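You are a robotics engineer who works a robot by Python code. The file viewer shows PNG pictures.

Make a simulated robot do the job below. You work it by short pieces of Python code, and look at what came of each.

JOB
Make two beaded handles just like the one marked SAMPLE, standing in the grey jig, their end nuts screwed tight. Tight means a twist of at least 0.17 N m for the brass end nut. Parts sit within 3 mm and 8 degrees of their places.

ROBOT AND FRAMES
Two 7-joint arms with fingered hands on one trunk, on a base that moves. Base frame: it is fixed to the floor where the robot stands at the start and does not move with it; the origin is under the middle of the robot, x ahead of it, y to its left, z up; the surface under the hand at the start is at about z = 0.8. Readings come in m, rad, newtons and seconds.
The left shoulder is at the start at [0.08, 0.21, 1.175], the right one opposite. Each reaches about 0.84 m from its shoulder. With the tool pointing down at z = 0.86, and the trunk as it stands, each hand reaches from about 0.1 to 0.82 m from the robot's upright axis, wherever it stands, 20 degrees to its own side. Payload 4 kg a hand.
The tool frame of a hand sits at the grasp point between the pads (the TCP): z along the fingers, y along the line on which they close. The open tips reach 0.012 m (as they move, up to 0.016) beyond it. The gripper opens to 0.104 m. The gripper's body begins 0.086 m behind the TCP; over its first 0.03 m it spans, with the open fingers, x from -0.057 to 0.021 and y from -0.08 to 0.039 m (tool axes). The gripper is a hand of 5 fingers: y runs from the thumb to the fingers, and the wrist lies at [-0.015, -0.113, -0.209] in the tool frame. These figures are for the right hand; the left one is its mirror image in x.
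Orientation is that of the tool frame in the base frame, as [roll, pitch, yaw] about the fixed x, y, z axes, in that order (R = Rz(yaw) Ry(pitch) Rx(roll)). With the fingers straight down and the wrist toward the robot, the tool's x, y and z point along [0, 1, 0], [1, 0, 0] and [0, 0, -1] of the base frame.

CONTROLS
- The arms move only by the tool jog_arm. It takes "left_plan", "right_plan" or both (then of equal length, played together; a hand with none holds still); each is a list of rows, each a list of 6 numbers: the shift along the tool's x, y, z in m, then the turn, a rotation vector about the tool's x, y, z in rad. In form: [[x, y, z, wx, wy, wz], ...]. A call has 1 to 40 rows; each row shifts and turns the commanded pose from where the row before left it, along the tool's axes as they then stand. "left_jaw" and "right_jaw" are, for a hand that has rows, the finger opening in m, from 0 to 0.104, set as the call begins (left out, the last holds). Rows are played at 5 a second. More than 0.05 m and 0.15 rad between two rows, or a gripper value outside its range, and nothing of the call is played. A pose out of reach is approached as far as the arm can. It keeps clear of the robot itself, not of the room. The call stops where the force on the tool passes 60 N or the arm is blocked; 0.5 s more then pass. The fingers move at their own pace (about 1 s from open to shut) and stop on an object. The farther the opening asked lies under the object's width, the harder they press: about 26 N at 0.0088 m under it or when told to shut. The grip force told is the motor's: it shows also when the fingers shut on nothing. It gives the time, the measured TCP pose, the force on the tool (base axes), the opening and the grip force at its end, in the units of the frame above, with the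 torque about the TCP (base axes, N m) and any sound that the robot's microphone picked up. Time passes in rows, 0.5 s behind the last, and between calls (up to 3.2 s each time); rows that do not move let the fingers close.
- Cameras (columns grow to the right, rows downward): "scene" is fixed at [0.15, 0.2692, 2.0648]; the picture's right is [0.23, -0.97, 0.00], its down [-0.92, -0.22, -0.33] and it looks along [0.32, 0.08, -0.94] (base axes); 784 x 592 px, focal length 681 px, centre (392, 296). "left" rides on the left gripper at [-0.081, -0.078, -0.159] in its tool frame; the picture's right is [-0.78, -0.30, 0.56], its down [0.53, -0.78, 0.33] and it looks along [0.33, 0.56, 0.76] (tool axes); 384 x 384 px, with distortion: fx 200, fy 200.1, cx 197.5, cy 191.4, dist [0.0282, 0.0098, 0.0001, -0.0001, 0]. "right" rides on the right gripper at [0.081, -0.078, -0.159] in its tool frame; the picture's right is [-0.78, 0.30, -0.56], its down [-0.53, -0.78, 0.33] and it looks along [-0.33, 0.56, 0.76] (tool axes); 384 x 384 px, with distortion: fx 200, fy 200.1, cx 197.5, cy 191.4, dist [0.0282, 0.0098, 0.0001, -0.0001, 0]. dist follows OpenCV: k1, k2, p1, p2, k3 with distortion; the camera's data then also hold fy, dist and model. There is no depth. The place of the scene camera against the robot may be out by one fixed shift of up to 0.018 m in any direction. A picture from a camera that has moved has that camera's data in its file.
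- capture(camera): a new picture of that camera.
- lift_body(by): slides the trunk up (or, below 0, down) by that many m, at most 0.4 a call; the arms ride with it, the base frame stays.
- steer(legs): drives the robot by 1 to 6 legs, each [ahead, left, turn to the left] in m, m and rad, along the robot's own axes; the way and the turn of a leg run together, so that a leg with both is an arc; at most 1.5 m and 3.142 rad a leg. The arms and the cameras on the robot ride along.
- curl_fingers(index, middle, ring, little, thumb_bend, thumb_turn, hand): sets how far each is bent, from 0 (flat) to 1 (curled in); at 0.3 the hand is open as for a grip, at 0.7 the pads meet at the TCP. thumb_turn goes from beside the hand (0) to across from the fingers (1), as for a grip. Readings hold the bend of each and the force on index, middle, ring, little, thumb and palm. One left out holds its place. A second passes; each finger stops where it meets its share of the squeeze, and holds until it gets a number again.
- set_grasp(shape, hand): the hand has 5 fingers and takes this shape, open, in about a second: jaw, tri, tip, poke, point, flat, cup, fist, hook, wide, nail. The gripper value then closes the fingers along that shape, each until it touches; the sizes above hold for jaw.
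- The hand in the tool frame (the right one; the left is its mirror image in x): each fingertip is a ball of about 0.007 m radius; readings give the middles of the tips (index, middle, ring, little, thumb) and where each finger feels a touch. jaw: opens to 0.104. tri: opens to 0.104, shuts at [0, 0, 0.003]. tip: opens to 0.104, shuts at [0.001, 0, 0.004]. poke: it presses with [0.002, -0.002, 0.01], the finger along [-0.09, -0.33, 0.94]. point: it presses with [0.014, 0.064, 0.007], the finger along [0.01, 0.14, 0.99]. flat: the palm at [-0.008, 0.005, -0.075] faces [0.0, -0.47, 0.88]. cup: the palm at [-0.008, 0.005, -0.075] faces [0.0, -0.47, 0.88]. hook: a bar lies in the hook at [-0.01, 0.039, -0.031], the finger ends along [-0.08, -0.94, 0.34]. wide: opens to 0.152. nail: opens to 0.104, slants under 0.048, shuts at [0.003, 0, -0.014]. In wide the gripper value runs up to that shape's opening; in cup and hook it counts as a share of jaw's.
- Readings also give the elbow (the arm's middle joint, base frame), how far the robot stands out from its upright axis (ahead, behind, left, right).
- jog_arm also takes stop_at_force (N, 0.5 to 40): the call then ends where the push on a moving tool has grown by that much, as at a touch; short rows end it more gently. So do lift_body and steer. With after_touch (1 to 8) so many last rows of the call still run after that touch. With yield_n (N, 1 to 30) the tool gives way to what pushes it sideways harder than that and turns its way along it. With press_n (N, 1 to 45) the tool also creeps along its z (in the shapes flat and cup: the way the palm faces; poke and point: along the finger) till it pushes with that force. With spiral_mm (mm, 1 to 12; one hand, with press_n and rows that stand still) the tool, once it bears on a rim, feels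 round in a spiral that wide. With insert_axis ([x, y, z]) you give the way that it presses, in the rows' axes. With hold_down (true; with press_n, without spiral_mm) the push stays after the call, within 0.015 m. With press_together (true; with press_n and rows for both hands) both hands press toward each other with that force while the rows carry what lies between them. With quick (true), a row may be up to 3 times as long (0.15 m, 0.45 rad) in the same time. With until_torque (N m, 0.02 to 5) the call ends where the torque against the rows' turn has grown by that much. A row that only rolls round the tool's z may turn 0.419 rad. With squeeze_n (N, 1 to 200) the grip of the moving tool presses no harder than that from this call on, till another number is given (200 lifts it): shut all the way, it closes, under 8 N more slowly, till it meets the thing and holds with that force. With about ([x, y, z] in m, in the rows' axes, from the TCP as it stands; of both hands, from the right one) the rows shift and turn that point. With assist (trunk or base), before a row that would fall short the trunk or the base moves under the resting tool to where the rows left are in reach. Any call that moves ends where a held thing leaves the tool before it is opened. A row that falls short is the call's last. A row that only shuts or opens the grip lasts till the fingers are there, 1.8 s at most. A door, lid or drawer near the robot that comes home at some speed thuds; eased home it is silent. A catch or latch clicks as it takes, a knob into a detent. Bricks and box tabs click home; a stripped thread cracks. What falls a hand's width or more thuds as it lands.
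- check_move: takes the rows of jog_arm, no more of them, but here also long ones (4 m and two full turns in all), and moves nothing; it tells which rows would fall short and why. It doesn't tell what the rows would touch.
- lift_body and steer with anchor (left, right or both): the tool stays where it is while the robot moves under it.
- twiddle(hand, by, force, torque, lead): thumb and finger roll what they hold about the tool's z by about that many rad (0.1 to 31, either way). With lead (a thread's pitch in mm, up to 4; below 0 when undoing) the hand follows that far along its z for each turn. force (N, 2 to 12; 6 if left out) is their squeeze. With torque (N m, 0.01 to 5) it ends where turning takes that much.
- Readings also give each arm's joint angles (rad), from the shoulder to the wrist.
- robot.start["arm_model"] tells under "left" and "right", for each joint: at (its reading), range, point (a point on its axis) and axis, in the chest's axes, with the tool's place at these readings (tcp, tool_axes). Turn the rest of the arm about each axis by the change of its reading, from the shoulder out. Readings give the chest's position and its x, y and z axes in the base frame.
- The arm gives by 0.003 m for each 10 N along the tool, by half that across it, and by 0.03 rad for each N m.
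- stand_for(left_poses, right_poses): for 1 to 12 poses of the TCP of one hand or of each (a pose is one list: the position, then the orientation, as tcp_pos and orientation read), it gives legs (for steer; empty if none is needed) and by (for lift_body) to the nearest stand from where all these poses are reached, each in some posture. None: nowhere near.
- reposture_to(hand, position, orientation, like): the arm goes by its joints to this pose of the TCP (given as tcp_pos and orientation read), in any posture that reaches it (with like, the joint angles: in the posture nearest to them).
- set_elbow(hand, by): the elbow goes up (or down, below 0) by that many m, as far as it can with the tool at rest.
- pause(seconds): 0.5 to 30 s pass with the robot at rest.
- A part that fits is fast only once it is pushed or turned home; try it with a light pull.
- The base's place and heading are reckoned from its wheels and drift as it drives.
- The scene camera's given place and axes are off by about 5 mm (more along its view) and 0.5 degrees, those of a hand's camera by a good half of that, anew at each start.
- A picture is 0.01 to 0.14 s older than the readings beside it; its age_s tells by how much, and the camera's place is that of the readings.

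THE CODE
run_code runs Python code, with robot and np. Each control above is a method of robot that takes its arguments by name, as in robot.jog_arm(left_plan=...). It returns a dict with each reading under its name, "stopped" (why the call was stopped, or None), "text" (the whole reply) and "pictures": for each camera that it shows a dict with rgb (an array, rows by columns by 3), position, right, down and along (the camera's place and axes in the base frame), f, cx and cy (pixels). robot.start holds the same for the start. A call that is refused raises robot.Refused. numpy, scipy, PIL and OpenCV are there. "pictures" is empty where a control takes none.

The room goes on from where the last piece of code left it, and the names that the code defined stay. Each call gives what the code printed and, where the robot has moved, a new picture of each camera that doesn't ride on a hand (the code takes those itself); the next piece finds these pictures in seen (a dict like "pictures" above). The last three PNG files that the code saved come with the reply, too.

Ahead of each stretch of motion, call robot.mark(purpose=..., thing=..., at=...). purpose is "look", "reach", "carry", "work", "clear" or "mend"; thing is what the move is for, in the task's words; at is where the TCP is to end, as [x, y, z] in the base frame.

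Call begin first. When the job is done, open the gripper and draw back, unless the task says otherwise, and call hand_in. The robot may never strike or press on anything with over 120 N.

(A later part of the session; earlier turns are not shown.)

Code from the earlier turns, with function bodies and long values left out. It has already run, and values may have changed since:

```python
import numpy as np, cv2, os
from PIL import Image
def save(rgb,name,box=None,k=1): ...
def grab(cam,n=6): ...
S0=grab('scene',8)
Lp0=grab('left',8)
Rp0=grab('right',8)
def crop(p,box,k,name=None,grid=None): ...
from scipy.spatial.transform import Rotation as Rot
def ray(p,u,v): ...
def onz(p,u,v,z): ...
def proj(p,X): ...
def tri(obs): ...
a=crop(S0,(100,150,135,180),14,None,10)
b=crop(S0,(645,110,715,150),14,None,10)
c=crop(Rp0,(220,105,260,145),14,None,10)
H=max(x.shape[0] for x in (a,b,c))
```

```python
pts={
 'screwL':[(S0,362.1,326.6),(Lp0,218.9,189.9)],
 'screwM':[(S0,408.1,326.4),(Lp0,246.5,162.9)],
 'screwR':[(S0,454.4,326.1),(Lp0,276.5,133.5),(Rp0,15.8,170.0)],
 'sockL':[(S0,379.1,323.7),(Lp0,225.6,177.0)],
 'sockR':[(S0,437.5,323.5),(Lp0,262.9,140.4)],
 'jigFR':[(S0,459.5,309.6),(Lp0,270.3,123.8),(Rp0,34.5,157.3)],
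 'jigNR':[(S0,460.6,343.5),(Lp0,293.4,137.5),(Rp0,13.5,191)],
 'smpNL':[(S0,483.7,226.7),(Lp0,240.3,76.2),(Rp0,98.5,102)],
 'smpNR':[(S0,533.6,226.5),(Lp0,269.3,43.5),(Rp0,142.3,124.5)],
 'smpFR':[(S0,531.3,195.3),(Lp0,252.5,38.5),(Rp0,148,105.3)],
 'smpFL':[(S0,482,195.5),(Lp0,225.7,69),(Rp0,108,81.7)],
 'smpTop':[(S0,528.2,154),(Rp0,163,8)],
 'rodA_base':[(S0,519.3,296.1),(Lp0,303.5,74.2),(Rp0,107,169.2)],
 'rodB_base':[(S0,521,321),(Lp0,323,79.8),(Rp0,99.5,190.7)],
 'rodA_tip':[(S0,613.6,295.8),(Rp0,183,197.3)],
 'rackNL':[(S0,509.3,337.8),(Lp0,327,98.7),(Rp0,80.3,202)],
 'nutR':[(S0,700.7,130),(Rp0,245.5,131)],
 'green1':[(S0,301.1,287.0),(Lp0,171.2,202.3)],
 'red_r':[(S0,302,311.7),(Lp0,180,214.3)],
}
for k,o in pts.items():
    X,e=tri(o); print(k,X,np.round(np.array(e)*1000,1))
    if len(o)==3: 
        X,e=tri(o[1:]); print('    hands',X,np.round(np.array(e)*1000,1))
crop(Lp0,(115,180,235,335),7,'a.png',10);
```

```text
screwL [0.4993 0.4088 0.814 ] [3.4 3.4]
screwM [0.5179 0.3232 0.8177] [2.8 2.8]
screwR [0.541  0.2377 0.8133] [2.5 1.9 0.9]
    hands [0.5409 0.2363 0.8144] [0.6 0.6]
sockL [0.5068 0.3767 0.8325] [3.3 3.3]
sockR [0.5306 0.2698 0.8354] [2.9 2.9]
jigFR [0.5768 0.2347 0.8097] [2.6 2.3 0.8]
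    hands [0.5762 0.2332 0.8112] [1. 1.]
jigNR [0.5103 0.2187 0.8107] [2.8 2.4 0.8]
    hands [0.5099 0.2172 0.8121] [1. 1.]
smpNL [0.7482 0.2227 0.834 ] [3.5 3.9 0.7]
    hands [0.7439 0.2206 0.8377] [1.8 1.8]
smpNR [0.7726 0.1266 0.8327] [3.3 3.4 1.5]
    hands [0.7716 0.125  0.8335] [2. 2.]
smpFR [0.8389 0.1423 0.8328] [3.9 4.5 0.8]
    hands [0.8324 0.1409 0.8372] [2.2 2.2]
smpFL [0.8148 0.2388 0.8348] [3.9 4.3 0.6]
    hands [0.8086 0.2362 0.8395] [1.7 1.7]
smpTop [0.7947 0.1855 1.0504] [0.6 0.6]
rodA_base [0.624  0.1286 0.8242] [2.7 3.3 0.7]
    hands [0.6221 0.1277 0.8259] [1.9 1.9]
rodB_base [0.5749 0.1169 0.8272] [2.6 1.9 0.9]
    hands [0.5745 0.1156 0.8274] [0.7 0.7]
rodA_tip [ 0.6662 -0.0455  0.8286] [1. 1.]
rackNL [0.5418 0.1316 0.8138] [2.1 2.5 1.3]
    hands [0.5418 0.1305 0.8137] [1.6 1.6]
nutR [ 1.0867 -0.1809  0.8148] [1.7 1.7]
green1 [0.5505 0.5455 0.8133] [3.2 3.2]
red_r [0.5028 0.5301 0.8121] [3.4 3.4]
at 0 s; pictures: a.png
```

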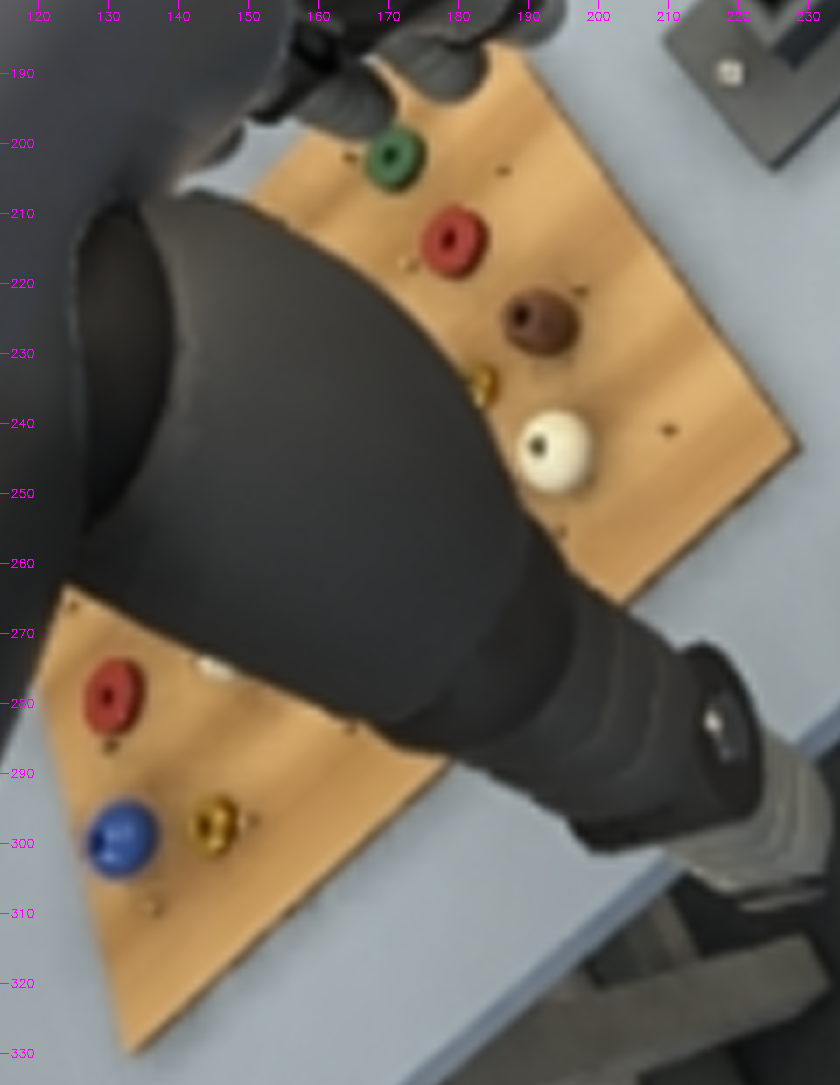

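```python
from scipy.optimize import least_squares
AM=robot.start['arm_model']
def rv(v): return Rot.from_rotvec(v).as_matrix()
def eul(o): return Rot.from_euler('xyz',o).as_matrix()
def fk(h,q):
    m=AM[h]; R=np.eye(3); t=np.zeros(3); P=[]
    for i in range(7):
        a=np.array(m['axis'][i]); a=a/np.linalg.norm(a); p=np.array(m['point'][i])
        P.append(R@p+t)
        Ri=rv(a*(q[i]-m['at'][i])); t=R@(p-Ri@p)+t; R=R@Ri
    return R@np.array(m['tcp'])+t, R@np.array(m['tool_axes']).T, np.array(P)
def ik(h,p,R,q0,w=0.02):
    rg=np.array(AM[h]['range']); mid=rg.mean(1); half=(rg[:,1]-rg[:,0])/2
    def f(q):
        a,B,_=fk(h,q)
        return np.r_[(a-p)*10,Rot.from_matrix(B@R.T).as_rotvec()*3,w*((q-mid)/half)**3]
    r=least_squares(f,np.clip(q0,rg[:,0]+1e-3,rg[:,1]-1e-3),bounds=(rg[:,0],rg[:,1]),max_nfev=60)
    q=r.x; return q,np.linalg.norm(r.fun[:6]),np.min(np.minimum(q-rg[:,0],rg[:,1]-q))
TH=np.arctan2(0.234,0.9722)
def Rz(a): return rv([0,0,a])
U=Rz(TH)
DOWN=np.array([[0,1,0],[1,0,0],[0,0,-1.]]).T
for nm,uv in dict(NL=(48,419),NR=(772,413),FL=(98,88),FR=(711,85)).items(): print(nm,U.T@onz(S0,*uv,0.803))
for nm,uv in dict(wall1=(150,592),wall2=(205,0),base=(463,510),base2=(537,530),base3=(395,550)).items(): print(nm,U.T@onz(S0,*uv,0.0),onz(S0,*uv,0.25))
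print('nutL',onz(S0,114.5,162.5,0.828),U.T@onz(S0,114.5,162.5,0.828),'nutR',onz(S0,700.7,130,0.828),U.T@onz(S0,700.7,130,0.828))
bp=dict(br1=(233,151),br2=(349,150),bk1=(491,123),bk2=(648,123),gr1=(876,222),rd1=(297,308),wh1=(495,328),bs1=(609,304),gr2=(722,377),rd2=(882,369),br3=(341,411),wh2=(573,461),rd3=(214,487),wh3=(398,546),bs2=(809,520),bs3=(700,568),br4=(917,525),rd4=(581,622),bl1=(162,628),bs4=(276,689),bl2=(725,668),wh4=(854,645))
bp={k:(155+(x+.5)/6-.5,250+(y+.5)/6-.5) for k,(x,y) in bp.items()}
HH=dict(br=.024,bk=.044,gr=.008,rd=.008,wh=.022,bs=.008,bl=.022)
for k,uv in bp.items():
    X=onz(S0,*uv,0.806+HH[k[:2]]); print(k,X,U.T@X)
```

```text
NL [0.4058 0.8616 0.803 ]
NR [ 0.4169 -0.477   0.803 ]
FL [1.1292 0.8716 0.803 ]
FR [ 1.137  -0.4745  0.803 ]
wall1 [0.0505 0.9017 0.    ] [-0.1241  0.8135  0.25  ]
wall2 [2.1086 0.9334 0.    ] [1.628  1.2638 0.25  ]
base [0.2688 0.021  0.    ] [0.2436 0.1059 0.25  ]
base2 [ 0.2141 -0.1894  0.    ] [ 0.24   -0.0852  0.25  ]
base3 [0.1603 0.218  0.    ] [0.1103 0.2519 0.25  ]
nutL [0.7162 0.9943 0.828 ] [0.929  0.7991 0.828 ] nutR [ 1.0773 -0.1746  0.828 ] [ 1.0065 -0.4218  0.828 ]
br1 [0.5183 0.7542 0.83  ] [0.6804 0.612  0.83  ]
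br2 [0.5274 0.7178 0.83  ] [0.6808 0.5745 0.83  ]
bk1 [0.5407 0.6695 0.85  ] [0.6824 0.5243 0.85  ]
bk2 [0.5524 0.6208 0.85  ] [0.6824 0.4743 0.85  ]
gr1 [0.5486 0.5488 0.814 ] [0.6618 0.4052 0.814 ]
rd1 [0.4764 0.7226 0.814 ] [0.6322 0.5911 0.814 ]
wh1 [0.4811 0.6539 0.828 ] [0.6208 0.5232 0.828 ]
bs1 [0.5013 0.625  0.814 ] [0.6336 0.4903 0.814 ]
gr2 [0.4861 0.5823 0.814 ] [0.6088 0.4524 0.814 ]
rd2 [0.5007 0.533  0.814 ] [0.6115 0.4011 0.814 ]
br3 [0.4427 0.6922 0.83  ] [0.5924 0.5694 0.83  ]
wh2 [0.4446 0.6165 0.828 ] [0.5765 0.4953 0.828 ]
rd3 [0.4129 0.729  0.814 ] [0.5721 0.6121 0.814 ]
wh3 [0.4052 0.6614 0.828 ] [0.5488 0.5482 0.828 ]
bs2 [0.4468 0.5417 0.814 ] [0.5612 0.4221 0.814 ]
bs3 [0.4236 0.5707 0.814 ] [0.5454 0.4558 0.814 ]
br4 [0.4494 0.5048 0.83  ] [0.555  0.3856 0.83  ]
rd4 [0.398  0.6021 0.814 ] [0.5278 0.4922 0.814 ]
bl1 [0.3629 0.7246 0.828 ] [0.5224 0.6195 0.828 ]
bs4 [0.355  0.6885 0.814 ] [0.5063 0.5863 0.814 ]
bl2 [0.3916 0.5505 0.828 ] [0.5096 0.4436 0.828 ]
wh4 [0.4081 0.5136 0.828 ] [0.5169 0.4039 0.828 ]
at 0 s; pictures: none, as the robot has not moved
```

```python
HOR=rv([-np.pi/2,0,0])@DOWN
print(HOR)
poses={'rodA':([0.637,-0.07,0.826],DOWN),'rodB':([0.587,-0.07,0.826],DOWN),
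 'plR':([0.578,0.138,0.91],HOR),'plL':([0.578,0.248,0.91],HOR),'plLhi':([0.578,0.248,0.96],HOR),
 'br1':([0.68,0.612,0.82],Rz(.2)@DOWN),'bs4':([0.506,0.586,0.81],Rz(.2)@DOWN),'wh4':([0.517,0.404,0.82],Rz(.2)@DOWN),
 'topR':([0.578,0.138,1.04],DOWN),'topL':([0.578,0.248,1.04],DOWN)}
def evalstand(u,v,hd,lift,show=False,h='left',poses=poses):
    out=[]
    for k,(p,R) in poses.items():
        B=Rz(hd); pc=B.T@(np.array(p)-[u,v,1.176+lift]); Rc=B.T@R
        best=None
        for q0 in ([-0.6,-0.6,1.5,1.6,0.8,-1.2,0.2],[-1.0,-1.0,2.0,1.8,1.2,-1.4,0.2]) if h=='left' else (AM['right']['at'],):
            q,e,m=ik(h,pc,Rc,np.array(q0))
            if best is None or (m-10*e)>(best[2]-10*best[1]): best=(q,e,m)
        q,e,m=best; P=fk(h,q)[2]
        if show: print(' ',k,np.round(q,2),round(e,3),round(m,2),'elb',np.round(B@P[3]+[u,v,1.176+lift],2),'wr',np.round(B@P[5]+[u,v,1.176+lift],2))
        out.append(m if e<0.01 else -e)
    return np.round(out,2)
for st in [(0,0.15,0,0),(0,0.15,0,0.08),(0.06,0.2,0,0),(0.06,0.2,0,0.08),(0.1,0.2,0,0.12),(0.1,0.15,0,0.12),(0.04,0.2,-.236,0.06),(0.1,0.25,0,0.12),(0.1,0.2,0,0.16)]:
    print(st,evalstand(*st))
evalstand(0.08,0.2,0,0.08,True)
```

```text
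[[ 0.  1.  0.]
 [ 0.  0. -1.]
 [-1.  0. -0.]]
(0, 0.15, 0, 0) [-0.21  0.23  0.91  0.8   0.67 -1.09  0.13  0.71  0.65  0.59]
(0, 0.15, 0, 0.08) [-0.42 -0.12  0.82  0.69  0.7  -1.2   0.13  0.92  0.73  0.7 ]
(0.06, 0.2, 0, 0) [-0.17  0.23  1.18  0.88  0.83 -0.62  0.38  0.61  0.58  0.64]
(0.06, 0.2, 0, 0.08) [-0.37 -0.12  1.06  0.85  0.89 -0.69  0.47  0.8   0.59  0.63]
(0.1, 0.2, 0, 0.12) [-0.31 -0.08  1.01  0.82  0.88 -0.42  0.97  0.8   0.52  0.52]
(0.1, 0.15, 0, 0.12) [ 0.02  0.46  1.01  0.69  0.71 -0.41  0.68  0.81  0.54  0.58]
(0.04, 0.2, -0.236, 0.06) [-0.03  0.44  1.11  0.79  0.8   0.02  0.69  0.66  0.68  0.7 ]
(0.1, 0.25, 0, 0.12) [-0.63 -0.41  0.87  0.96  1.05 -0.46  0.88  0.82  0.53  0.54]
(0.1, 0.2, 0, 0.16) [-0.46 -0.24  0.82  0.76  0.83 -0.5   1.08  0.93  0.54  0.53]
  rodA [-0.88  1.19 -0.89  0.03  0.22 -0.85  1.26] 0.268 0.0 elb [0.34 0.21 1.13] wr [ 0.51 -0.03  1.04]
  rodB [-0.96  1.18 -0.64  0.03 -0.04 -0.93  1.32] 0.031 0.0 elb [0.32 0.19 1.13] wr [ 0.47 -0.05  1.04]
  plR [-0.78  0.16  0.71  1.17  1.72 -0.85 -0.37] 0.0 1.08 elb [0.17 0.38 0.96] wr [0.46 0.35 0.9 ]
  plL [-0.26  0.13  0.49  1.18  1.63 -1.15 -0.3 ] 0.0 0.85 elb [0.18 0.39 0.96] wr [0.46 0.46 0.9 ]
  plLhi [-0.19  0.11  0.39  1.37  1.58 -1.12 -0.12] 0.0 0.89 elb [0.17 0.4  0.96] wr [0.46 0.46 0.95]
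  br1 [-1.87 -0.9   1.57  1.25  0.71 -0.67  0.36] 0.523 0.0 elb [0.21 0.64 1.07] wr [0.5  0.61 1.03]
  bs4 [-1.23 -0.37  1.54  1.67  0.42 -1.01 -0.08] 0.0 0.63 elb [0.1  0.51 0.98] wr [0.39 0.58 1.02]
  wh4 [-0.21 -0.09  0.15  1.83 -0.16 -1.12  0.29] 0.0 0.74 elb [0.11 0.42 0.96] wr [0.4  0.4  1.03]
  topR [-1.3   1.03  0.95  1.56 -0.98 -1.44  0.09] 0.0 0.56 elb [0.21 0.16 1.09] wr [0.46 0.15 1.25]
  topL [-1.25  1.08  1.17  1.81 -0.92 -1.42 -0.32] 0.0 0.59 elb [0.22 0.16 1.11] wr [0.46 0.26 1.25]
at 0 s; pictures: none, as the robot has not moved
```

```python
LOG=[]; ST=dict(robot.start)
def upd(r):
    global ST
    ST={**ST,**{k:v for k,v in r.items() if k!='pictures'}}; LOG.append({k:v for k,v in r.items() if k!='pictures'}); return r
def pose(h): return np.array(ST[h+'_tcp_pos'],float),eul(ST[h+'_orientation'])
def show(h):
    p,R=pose(h)
    print(h,'t',ST['clock'],'stop',ST['stopped'],'| tab',U.T@p,'rot',np.round(np.degrees(Rot.from_matrix(U.T@R@DOWN.T).as_rotvec()),2),'F',ST[h+'_force'],'T',ST[h+'_torque'],'gap',ST[h+'_finger_gap'],'gf',ST[h+'_finger_force'],ST[h+'_finger forces'])
def traj(p0,R0,wps,W=2.5):
    # wps: (p,R,step_m,step_rad) in base frame; smooth path sampled once a row
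    N=20; xs=[np.r_[p0,0,0,0][None]]; pp,Rp=p0,R0
    for p,R,v,w in wps:
        p=np.array(p,float); d=Rot.from_matrix(R@Rp.T).as_rotvec()
        n=max(1,int(round(N*max(np.linalg.norm(p-pp)/v,np.linalg.norm(d)/w)))); t=np.arange(1,n+1)[:,None]/n
        rr=(Rot.from_rotvec(t*d)*Rot.from_matrix(Rp@R0.T)).as_rotvec()
        xs.append(np.hstack([pp+t*(p-pp),rr])); pp,Rp=p,R
    X=np.vstack(xs); k=max(1,int(W*N))
    X=np.vstack([np.repeat(X[:1],k,0),X,np.repeat(X[-1:],k,0)])
    C=np.cumsum(np.vstack([np.zeros(6),X]),0); X=(C[k:]-C[:-k])/k
    n=int(np.ceil((len(X)-1)/N)); idx=np.round(np.linspace(0,len(X)-1,n+1)).astype(int)[1:]
    return [(x[:3],rv(x[3:])@R0) for x in X[idx]]
def torows(p,R,ps):
    rows=[]
    for q,Q in ps:
        rows.append([float(x) for x in np.r_[R.T@(q-p),Rot.from_matrix(R.T@Q).as_rotvec()]]); p,R=q,Q
    return rows
def W_(p,R,v=0.04,w=0.12): return (U@np.array(p,float),U@R,v,w)   # table axes -> base
def rows_for(h,wps,W=2.5):
    p,R=pose(h); return torows(p,R,traj(p,R,wps,W))
def jog(left=None,right=None,**kw):
    n=max(len(left or []),len(right or []))
    if left: kw['left_plan']=left+[[0.]*6]*(n-len(left))
    if right: kw['right_plan']=right+[[0.]*6]*(n-len(right))
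    r=upd(robot.jog_arm(**kw))
    if left: show('left')
    if right: show('right')
    return r
def mark(purpose,thing,at): robot.mark(purpose=purpose,thing=thing,at=[float(x) for x in U@np.array(at,float)])
def shot(cam,n=4):
    p=grab(cam,n)
    if cam!='scene': p['hand']=cam; p['tcp']=pose(cam)
    p['clock']=ST['clock']
    return p
Lp0['hand']='left';Lp0['tcp']=pose('left');Rp0['hand']='right';Rp0['tcp']=pose('right')
mark('reach','rods, beads and grey jig',[0.42,0.49,1.04])
r=upd(robot.steer(legs=[[0.075,0.13,0.238]])); print(r['text'])
S1=shot('scene',8);Lp1=shot('left',8);Rp1=shot('right',8)
crop(Lp1,(0,0,384,384),2.5,'a.png',20);crop(Rp1,(0,0,384,384),2.5,'b.png',20);
```

```text
clock: 2.0
left_tcp_pos: [0.2975, 0.58, 1.0377]
left_orientation: [-3.137, 0.004, 1.802]
left_force: [-0.2, -0.4, -0.1]
left_torque: [0.01, -0.01, 0.04]
left_finger_gap: 0.1036
left_finger_force: 0.1
left_shape: jaw
left_bend: [0.3, 0.3, 0.3, 0.3, 0.3, 0.97]
left_finger forces: [0.1, 0.0, 0.0, 0.0, 0.0, 0.0]
left_fingertips: [[-0.0054, 0.0591, 0.0036], [0.0114, 0.0587, 0.0041], [0.0284, 0.0603, 0.0007], [0.0426, 0.0565, -0.019], [-0.0002, -0.0593, 0.0027]]
left_joint angles: [-1.375, -1.161, 2.215, 2.21, 1.398, -1.695, 0.229]
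left_elbow: [-0.0365, 0.6044, 1.0443]
right_tcp_pos: [0.5372, 0.2701, 1.0714]
right_orientation: [-3.14, 0.002, 1.804]
right_force: [0.2, -0.1, -0.6]
right_torque: [0.02, 0.01, 0.01]
right_finger_gap: 0.1033
right_finger_force: 0.0
right_shape: jaw
right_bend: [0.3, 0.3, 0.3, 0.3, 0.3, 0.97]
right_finger forces: [0.0, 0.1, 0.1, 0.1, 0.0, 0.0]
right_fingertips: [[0.0064, 0.0582, 0.0029], [-0.0112, 0.0587, 0.0033], [-0.028, 0.0593, -0.0008], [-0.0428, 0.0572, -0.0187], [0.0002, -0.0592, 0.0014]]
right_joint angles: [0.035, 1.342, -0.915, 1.642, 0.613, -2.016, 1.058]
right_elbow: [0.4725, -0.0034, 1.0947]
trunk travel left (down, up): [-0.55, 0.29]
robot x, y, heading: [0.0604, 0.1442, 0.239]
stands out: [0.569, 0.27, 0.539, 0.299]
chest position: [0.0633, 0.1443, 1.1739]
chest axes: [[0.9732, 0.2301, -0.0021], [-0.2301, 0.9732, -0.0013], [0.0017, 0.0018, 1.0]]
at 2 s; pictures: scene, a.png, b.png
```

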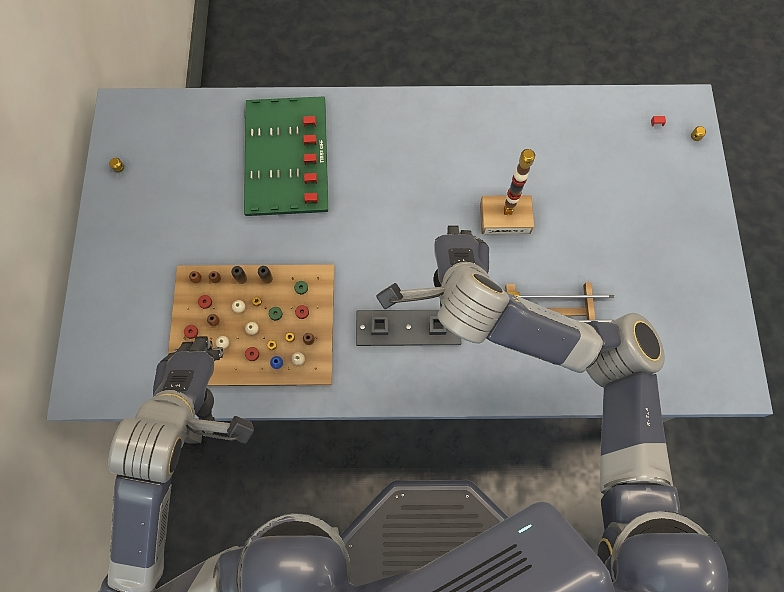

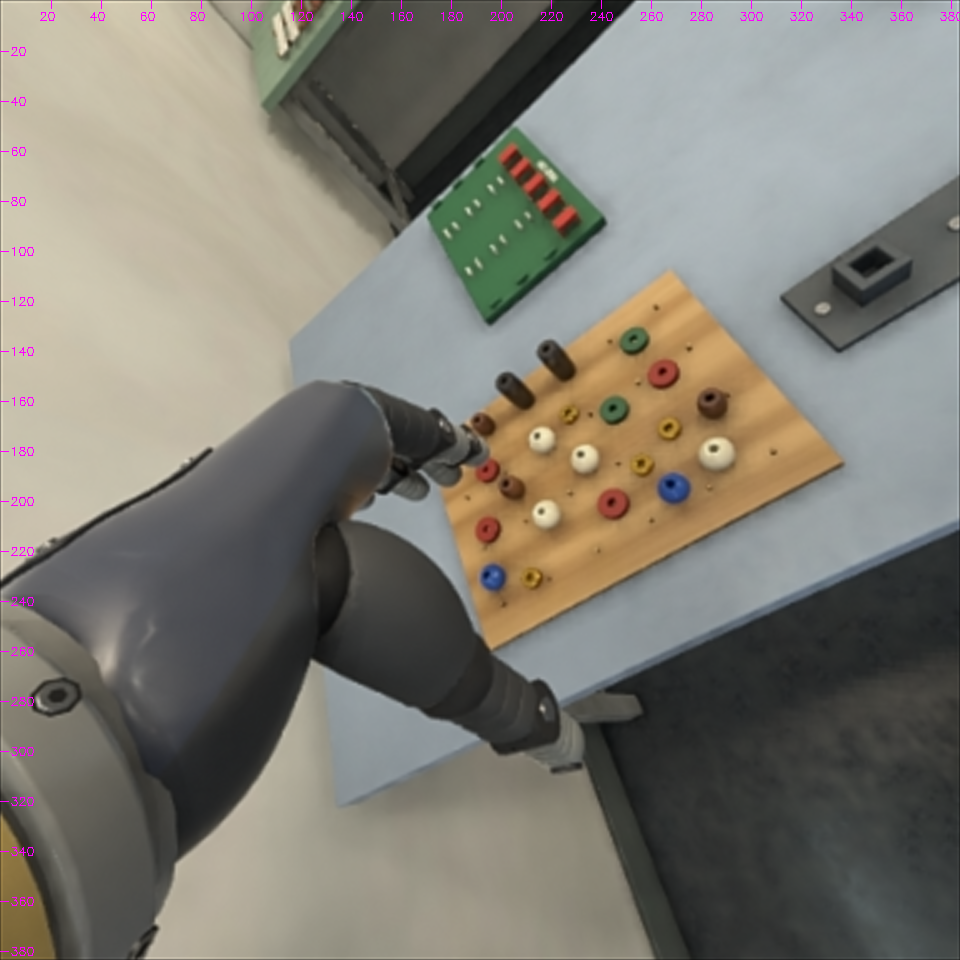

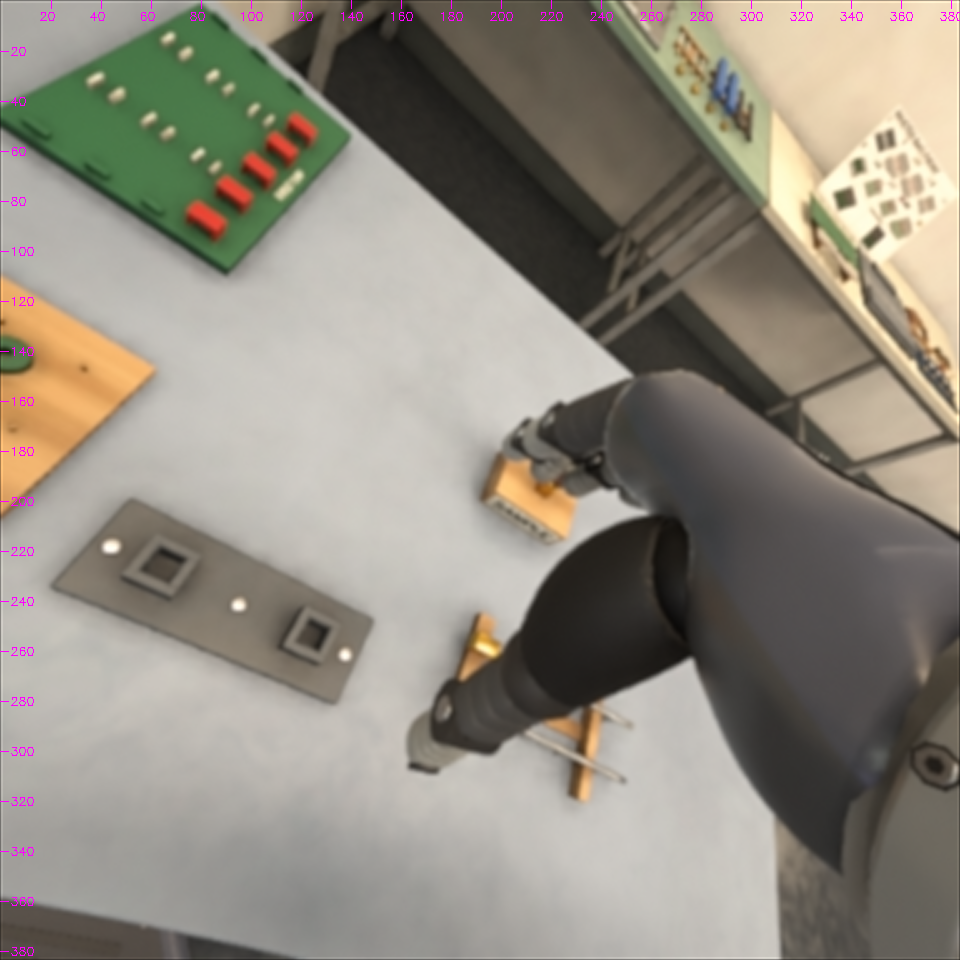

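```python
HS=np.array([[0,0,1],[1,0,0],[0,1,0.]]).T
print(np.linalg.det(HS))
rr=rows_for('right',[W_([0.54,-0.29,0.96],Rz(np.radians(-30))@HS,0.04,0.13)])
rl=rows_for('left',[W_([0.52,0.13,0.97],DOWN,0.028)])
print(len(rr),len(rl))
print(robot.check_move(right_plan=rr)['text'])
print(robot.check_move(left_plan=rl)['text'])
p,R=pose('left')
seq=[W_([0.52,0.13,0.97],DOWN),W_([0.637,-0.07,0.88],DOWN),W_([0.637,-0.07,0.826],DOWN),W_([0.637,-0.07,0.9],DOWN),W_([0.578,0.138,0.97],HOR),W_([0.578,0.138,0.91],HOR)]
print(robot.check_move(left_plan=torows(p,R,[(a[0],a[1]) for a in seq]))['text'])
```

```text
1.0
16 17
every row is in reach
right fingertips at the last pose, as now bent (base frame): [[0.648, -0.169, 0.966], [0.649, -0.169, 0.949], [0.648, -0.173, 0.932], [0.641, -0.19, 0.917], [0.535, -0.137, 0.96]]
left hand would fall short: row 7, 8, 9, 10, 11, 12, 13, 14, 15, 16 (row 7: joint 1, 2 at its end (1 is at the shoulder); short by 0.013 m and 0.0 rad; another posture of the arm reaches the last pose; with assist the robot looks for a place from which the rows are in reach)
left fingertips at the last pose, as now bent (base frame): [[0.532, 0.255, 0.967], [0.529, 0.272, 0.966], [0.526, 0.289, 0.97], [0.52, 0.303, 0.989], [0.417, 0.234, 0.968]]
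left hand would fall short: row 1, 2, 3, 4, 5 (row 1: joint 1, 2 at its end (1 is at the shoulder); short by 0.247 m and 0.0 rad; another posture of the arm reaches the last pose; with assist the robot looks for a place from which the rows are in reach)
left fingertips at the last pose, as now bent (base frame): [[0.586, 0.28, 0.916], [0.588, 0.279, 0.899], [0.588, 0.283, 0.882], [0.58, 0.301, 0.867], [0.472, 0.253, 0.91]]
at 2 s; pictures: scene
```

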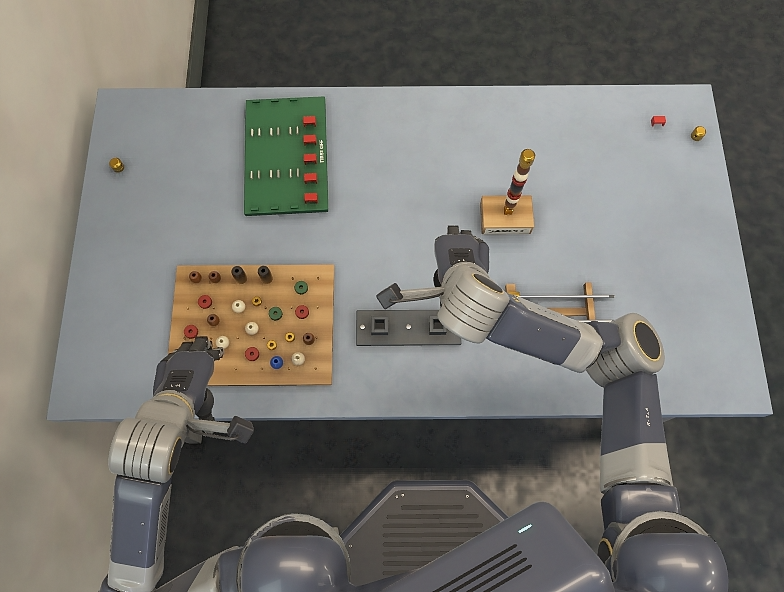

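```python
def chest(): return np.array(ST['chest position']),np.array(ST['chest axes']).T
def ikT(h,p,R,q0,w=0.02):
    c,C=chest(); q,e,m=ik(h,C.T@(U@np.array(p)-c),C.T@U@R,np.array(q0,float),w); P=fk(h,q)[2]
    return q,e,m,(U.T@(C@P.T+c[:,None])).T
pp=dict(over=([0.52,0.13,0.97],DOWN),**poses)
for k,(p,R) in pp.items():
    q,e,m,P=ikT('left',p,R,[0,1.0,0.8,1.4,-0.4,-1.2,-0.3])
    print(k,np.round(q,2),round(e,3),round(m,2),'elb',np.round(P[3],2),'wr',np.round(P[5],2))
```

```text
over [-1.34  0.81  0.84  1.97 -0.86 -1.72 -0.  ] 0.001 0.29 elb [0.21 0.13 0.96] wr [0.41 0.14 1.18]
rodA [-0.78  0.93 -0.13  0.77 -0.4  -1.28  0.92] 0.0 0.72 elb [0.34 0.17 0.98] wr [ 0.52 -0.06  1.04]
rodB [-0.91  0.8  -0.    0.98 -0.51 -1.38  0.91] 0.0 0.62 elb [0.3  0.17 0.95] wr [ 0.47 -0.06  1.04]
plR [-0.57  0.05  0.65  1.54  1.54 -1.    0.01] 0.0 1.01 elb [0.17 0.32 0.87] wr [0.46 0.35 0.9 ]
plL [-0.13  0.14  0.61  1.46  1.49 -1.4   0.  ] 0.0 0.61 elb [0.2  0.32 0.87] wr [0.46 0.46 0.9 ]
plLhi [-0.06  0.17  0.53  1.6   1.46 -1.4   0.17] 0.001 0.6 elb [0.21 0.32 0.88] wr [0.46 0.46 0.94]
br1 [ 0.14  0.95  1.04  1.06 -0.31 -1.2  -0.86] 0.0 0.81 elb [0.41 0.35 0.99] wr [0.57 0.6  1.03]
bs4 [ 0.12  0.4   0.93  1.72  0.16 -1.52 -0.84] 0.0 0.48 elb [0.28 0.33 0.89] wr [0.39 0.58 1.02]
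wh4 [-0.02 -0.    0.29  2.05  0.04 -1.4  -0.06] 0.0 0.52 elb [0.15 0.33 0.87] wr [0.4  0.4  1.03]
topR [-1.23  1.21  0.92  1.76 -1.09 -1.62 -0.23] 0.001 0.39 elb [0.25 0.07 1.06] wr [0.46 0.15 1.25]
topL [-1.07  1.32  1.07  1.93 -1.06 -1.62 -0.64] 0.0 0.39 elb [0.3  0.07 1.09] wr [0.46 0.26 1.25]
at 2 s; pictures: none, as the robot has not moved
```

```python
for k,(p,R) in pp.items():
    q,e,m,P=ikT('left',p,R,[0.4,1.0,-0.9,1.6,0.6,-1.6,0.9])
    print(k,np.round(q,2),round(e,3),round(m,2),'elb',np.round(P[3],2),'wr',np.round(P[5],2))
def scan(h,p,R,q0,vals,j=2):
    c,C=chest(); pc=C.T@(U@np.array(p)-c); Rc=C.T@U@R; q=np.array(q0,float)
    for v in vals:
        def f(q):
            a,B,_=fk(h,q); return np.r_[(a-pc)*10,Rot.from_matrix(B@Rc.T).as_rotvec()*3,q[j]-v]
        r=least_squares(f,q); q=r.x; P=(U.T@(C@fk(h,q)[2].T+c[:,None])).T
        print('  ',np.round(q,2),round(r.cost,4),np.round(P[3],2))
for k in ('over','topR','topL','rodB','plR'):
    print(k); scan('left',*pp[k],[0.2,1.0,-1.2,1.6,0.6,-1.6,0.9],[-1.6,-1.2,-0.8,-0.4,0,0.4])
```

```text
over [ 0.31  1.64 -1.6   1.97  0.98 -1.58  1.67] 0.0 0.42 elb [0.45 0.44 1.2 ] wr [0.41 0.15 1.18]
rodA [-0.52  1.06 -0.93  0.77  0.18 -1.31  1.19] 0.0 0.69 elb [0.4  0.22 1.02] wr [ 0.52 -0.05  1.04]
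rodB [-0.43  1.09 -1.24  0.98  0.36 -1.42  1.4 ] 0.0 0.59 elb [0.42 0.24 1.03] wr [ 0.47 -0.05  1.04]
plR [-0.17  0.04  0.23  1.54  1.56 -0.98  0.01] 0.0 1.03 elb [0.17 0.33 0.87] wr [0.46 0.35 0.9 ]
plL [ 0.71  0.13 -0.34  1.46  1.61 -1.29  0.  ] 0.0 0.72 elb [0.18 0.35 0.87] wr [0.46 0.46 0.9 ]
plLhi [ 0.76  0.16 -0.4   1.6   1.58 -1.28  0.18] 0.0 0.73 elb [0.19 0.36 0.87] wr [0.46 0.46 0.95]
br1 [ 0.86  0.79 -0.5   1.06  0.5  -1.14 -0.24] 0.0 0.86 elb [0.3  0.49 0.95] wr [0.57 0.6  1.03]
bs4 [ 0.84  0.27  0.01  1.72  0.37 -1.45 -0.59] 0.0 0.55 elb [0.22 0.38 0.88] wr [0.39 0.58 1.02]
wh4 [-0.03 -0.    0.3   2.05  0.04 -1.4  -0.06] 0.0 0.52 elb [0.15 0.33 0.87] wr [0.4  0.4  1.03]
topR [ 0.34  1.72 -1.41  1.76  1.1  -1.6   1.4 ] 0.0 0.41 elb [0.45 0.45 1.21] wr [0.46 0.15 1.25]
topL [ 0.74  1.66 -1.34  1.93  1.14 -1.52  1.19] 0.0 0.49 elb [0.38 0.55 1.2 ] wr [0.46 0.26 1.25]
over
   [ 0.31  1.65 -1.6   1.97  0.99 -1.58  1.68] 0.0 [0.45 0.44 1.2 ]
   [ 0.21  1.1  -1.2   1.97  0.52 -1.96  1.27] 0.0 [0.43 0.41 1.03]
   [-0.04  0.79 -0.8   1.97  0.09 -2.08  0.87] 0.0 [0.38 0.34 0.95]
   [-0.35  0.65 -0.4   1.97 -0.21 -2.07  0.59] 0.0 [0.33 0.28 0.92]
   [-0.68  0.61 -0.    1.97 -0.43 -2.    0.38] 0.0 [0.29 0.24 0.92]
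   [-1.01  0.65  0.4   1.97 -0.63 -1.9   0.2 ] 0.0 [0.26 0.19 0.92]
topR
   [ 0.36  1.95 -1.6   1.76  1.29 -1.38  1.48] 0.0 [0.43 0.45 1.29]
   [ 0.28  1.47 -1.2   1.76  0.88 -1.81  1.26] 0.0 [0.46 0.43 1.14]
   [ 0.05  1.13 -0.8   1.76  0.41 -2.06  0.91] 0.0 [0.44 0.36 1.03]
   [-0.24  0.96 -0.4   1.76 -0.01 -2.12  0.57] 0.0 [0.4  0.28 0.99]
   [-0.55  0.91  0.    1.76 -0.37 -2.07  0.28] 0.0 [0.36 0.22 0.97]
   [-0.86  0.96  0.4   1.76 -0.69 -1.94  0.03] 0.0 [0.32 0.15 0.99]
topL
   [ 0.78  2.06 -1.6   1.93  1.39 -1.14  1.31] 0.0 [0.35 0.53 1.31]
   [ 0.68  1.48 -1.2   1.93  1.   -1.69  1.09] 0.0 [0.4  0.53 1.14]
   [ 0.42  1.09 -0.8   1.93  0.58 -2.02  0.76] 0.0 [0.41 0.45 1.02]
   [ 0.1   0.9  -0.4   1.93  0.19 -2.14  0.41] 0.0 [0.4  0.36 0.97]
   [-0.23  0.85  0.    1.93 -0.17 -2.14  0.1 ] 0.0 [0.38 0.28 0.96]
   [-0.57  0.9   0.4   1.93 -0.5  -2.06 -0.19] 0.0 [0.36 0.2  0.97]
rodB
   [-0.4   1.27 -1.6   0.98  0.68 -1.33  1.56] 0.0 [0.45 0.24 1.09]
   [-0.43  1.07 -1.2   0.98  0.33 -1.42  1.37] 0.0 [0.42 0.24 1.02]
   [-0.55  0.92 -0.8   0.98  0.01 -1.46  1.2 ] 0.0 [0.38 0.22 0.98]
   [-0.72  0.83 -0.4   0.98 -0.26 -1.44  1.04] 0.0 [0.34 0.2  0.96]
   [-0.91  0.8   0.    0.98 -0.51 -1.38  0.91] 0.0 [0.3  0.17 0.95]
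   [-1.1   0.83  0.4   0.98 -0.75 -1.3   0.79] 0.0 [0.26 0.14 0.96]
plR
   [ 1.35  0.3  -1.6   1.54  1.92 -0.68 -0.06] 0.0 [0.17 0.43 0.89]
   [ 1.17  0.09 -1.2   1.54  1.66 -0.89  0.  ] 0.0 [0.16 0.36 0.87]
   [ 0.81  0.05 -0.8   1.54  1.6  -0.94  0.01] 0.0 [0.16 0.34 0.87]
   [ 0.44  0.04 -0.4   1.54  1.58 -0.96  0.01] 0.0 [0.16 0.34 0.87]
   [ 0.05  0.04  0.    1.54  1.57 -0.97  0.01] 0.0 [0.16 0.33 0.87]
   [-0.33  0.04  0.4   1.54  1.55 -0.99  0.01] 0.0 [0.17 0.33 0.87]
at 2 s; pictures: none, as the robot has not moved
```

```python
def simjoint(h,qa,qb):
    c,C=chest()
    for t in np.linspace(0,1,9):
        q=qa+(qb-qa)*t; a,B,P=fk(h,q)
        print(round(t,2),np.round(U.T@(C@a+c),2),'z',np.round(U.T@C@B[:,2],2),'elb',np.round(U.T@(C@P[3]+c),2))
qa=np.array(ST['left_joint angles'])
simjoint('left',qa,np.array([0.25,1.25,-1.3,1.97,0.65,-1.85,1.4]))
print()
q,e,m,P=ikT('left',[0.56,0.08,0.95],DOWN,[-0.2,0.9,-0.8,1.6,0.1,-1.8,0.9],0.002); print(q,e)
simjoint('left',qa,q)
```

```text
0.0 [0.42 0.49 1.04] z [-0. -0. -1.] elb [0.11 0.6  1.04]
0.12 [0.38 0.43 0.92] z [-0.26 -0.41 -0.87] elb [0.07 0.53 0.98]
0.25 [0.36 0.31 0.87] z [-0.4  -0.69 -0.6 ] elb [0.07 0.46 0.92]
0.38 [0.36 0.19 0.89] z [-0.49 -0.8  -0.36] elb [0.1  0.38 0.89]
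0.5 [0.38 0.09 0.95] z [-0.57 -0.77 -0.27] elb [0.17 0.33 0.87]
0.62 [0.39 0.03 1.01] z [-0.6  -0.7  -0.39] elb [0.25 0.3  0.88]
0.75 [0.41 0.01 1.03] z [-0.5  -0.59 -0.64] elb [0.34 0.32 0.92]
0.88 [0.45 0.04 1.01] z [-0.26 -0.38 -0.89] elb [0.41 0.36 0.99]
1.0 [0.52 0.12 0.98] z [ 0.03 -0.04 -1.  ] elb [0.44 0.42 1.07]

[ 0.0066  1.0042 -1.0613  1.7139  0.3276 -1.8771  1.1332] 1.0056248265523297e-05
0.0 [0.42 0.49 1.04] z [-0. -0. -1.] elb [0.11 0.6  1.04]
0.12 [0.38 0.45 0.92] z [-0.26 -0.35 -0.9 ] elb [0.07 0.54 0.98]
0.25 [0.36 0.36 0.84] z [-0.43 -0.6  -0.68] elb [0.07 0.48 0.93]
0.38 [0.35 0.24 0.82] z [-0.54 -0.7  -0.47] elb [0.09 0.41 0.9 ]
0.5 [0.36 0.13 0.85] z [-0.63 -0.68 -0.38] elb [0.14 0.35 0.88]
0.62 [0.39 0.06 0.89] z [-0.66 -0.6  -0.46] elb [0.21 0.31 0.88]
0.75 [0.43 0.02 0.92] z [-0.57 -0.47 -0.67] elb [0.29 0.3  0.9 ]
0.88 [0.48 0.03 0.94] z [-0.33 -0.29 -0.9 ] elb [0.36 0.31 0.94]
1.0 [0.56 0.08 0.95] z [ 0. -0. -1.] elb [0.42 0.35 1.  ]
at 2 s; pictures: none, as the robot has not moved
```

```python
mark('clear','room over the grey jig',[0.54,-0.29,0.96])
r=jog(right=rr)
Rp2=shot('right',6)
tgt=[0.54,0.14,0.99]
q,e,m,P=ikT('left',tgt,DOWN,[0.2,1.3,-1.3,1.9,0.7,-1.8,1.3],0.004); print(q,e)
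mark('reach','rod',tgt)
try:
    r=upd(robot.reposture_to(hand='left',position=[float(x) for x in U@tgt],orientation=[float(x) for x in Rot.from_matrix(U@DOWN).as_euler('xyz')],like=[float(x) for x in q])); print(r['text'])
except robot.Refused as ex: print('refused',ex)
Lp2=shot('left',6)
crop(Lp2,(0,0,384,384),2.5,'a.png',20);crop(Rp2,(0,0,384,384),2.5,'b.png',20);
```

```text
right t 6.2 stop None | tab [ 0.5391 -0.2897  0.9588] rot [ 87.57 -23.7  -23.48] F [-0.4, 0.1, 0.4] T [0.0, 0.0, -0.06] gap 0.1033 gf 0.0 [0.0, 0.0, 0.0, 0.0, 0.0, 0.0]
[ 0.349   1.4925 -1.42    1.9248  0.897  -1.7051  1.4705] 2.373061327061365e-05
refused it found no way there; nothing moved
at 6 s; pictures: scene, a.png, b.png
```

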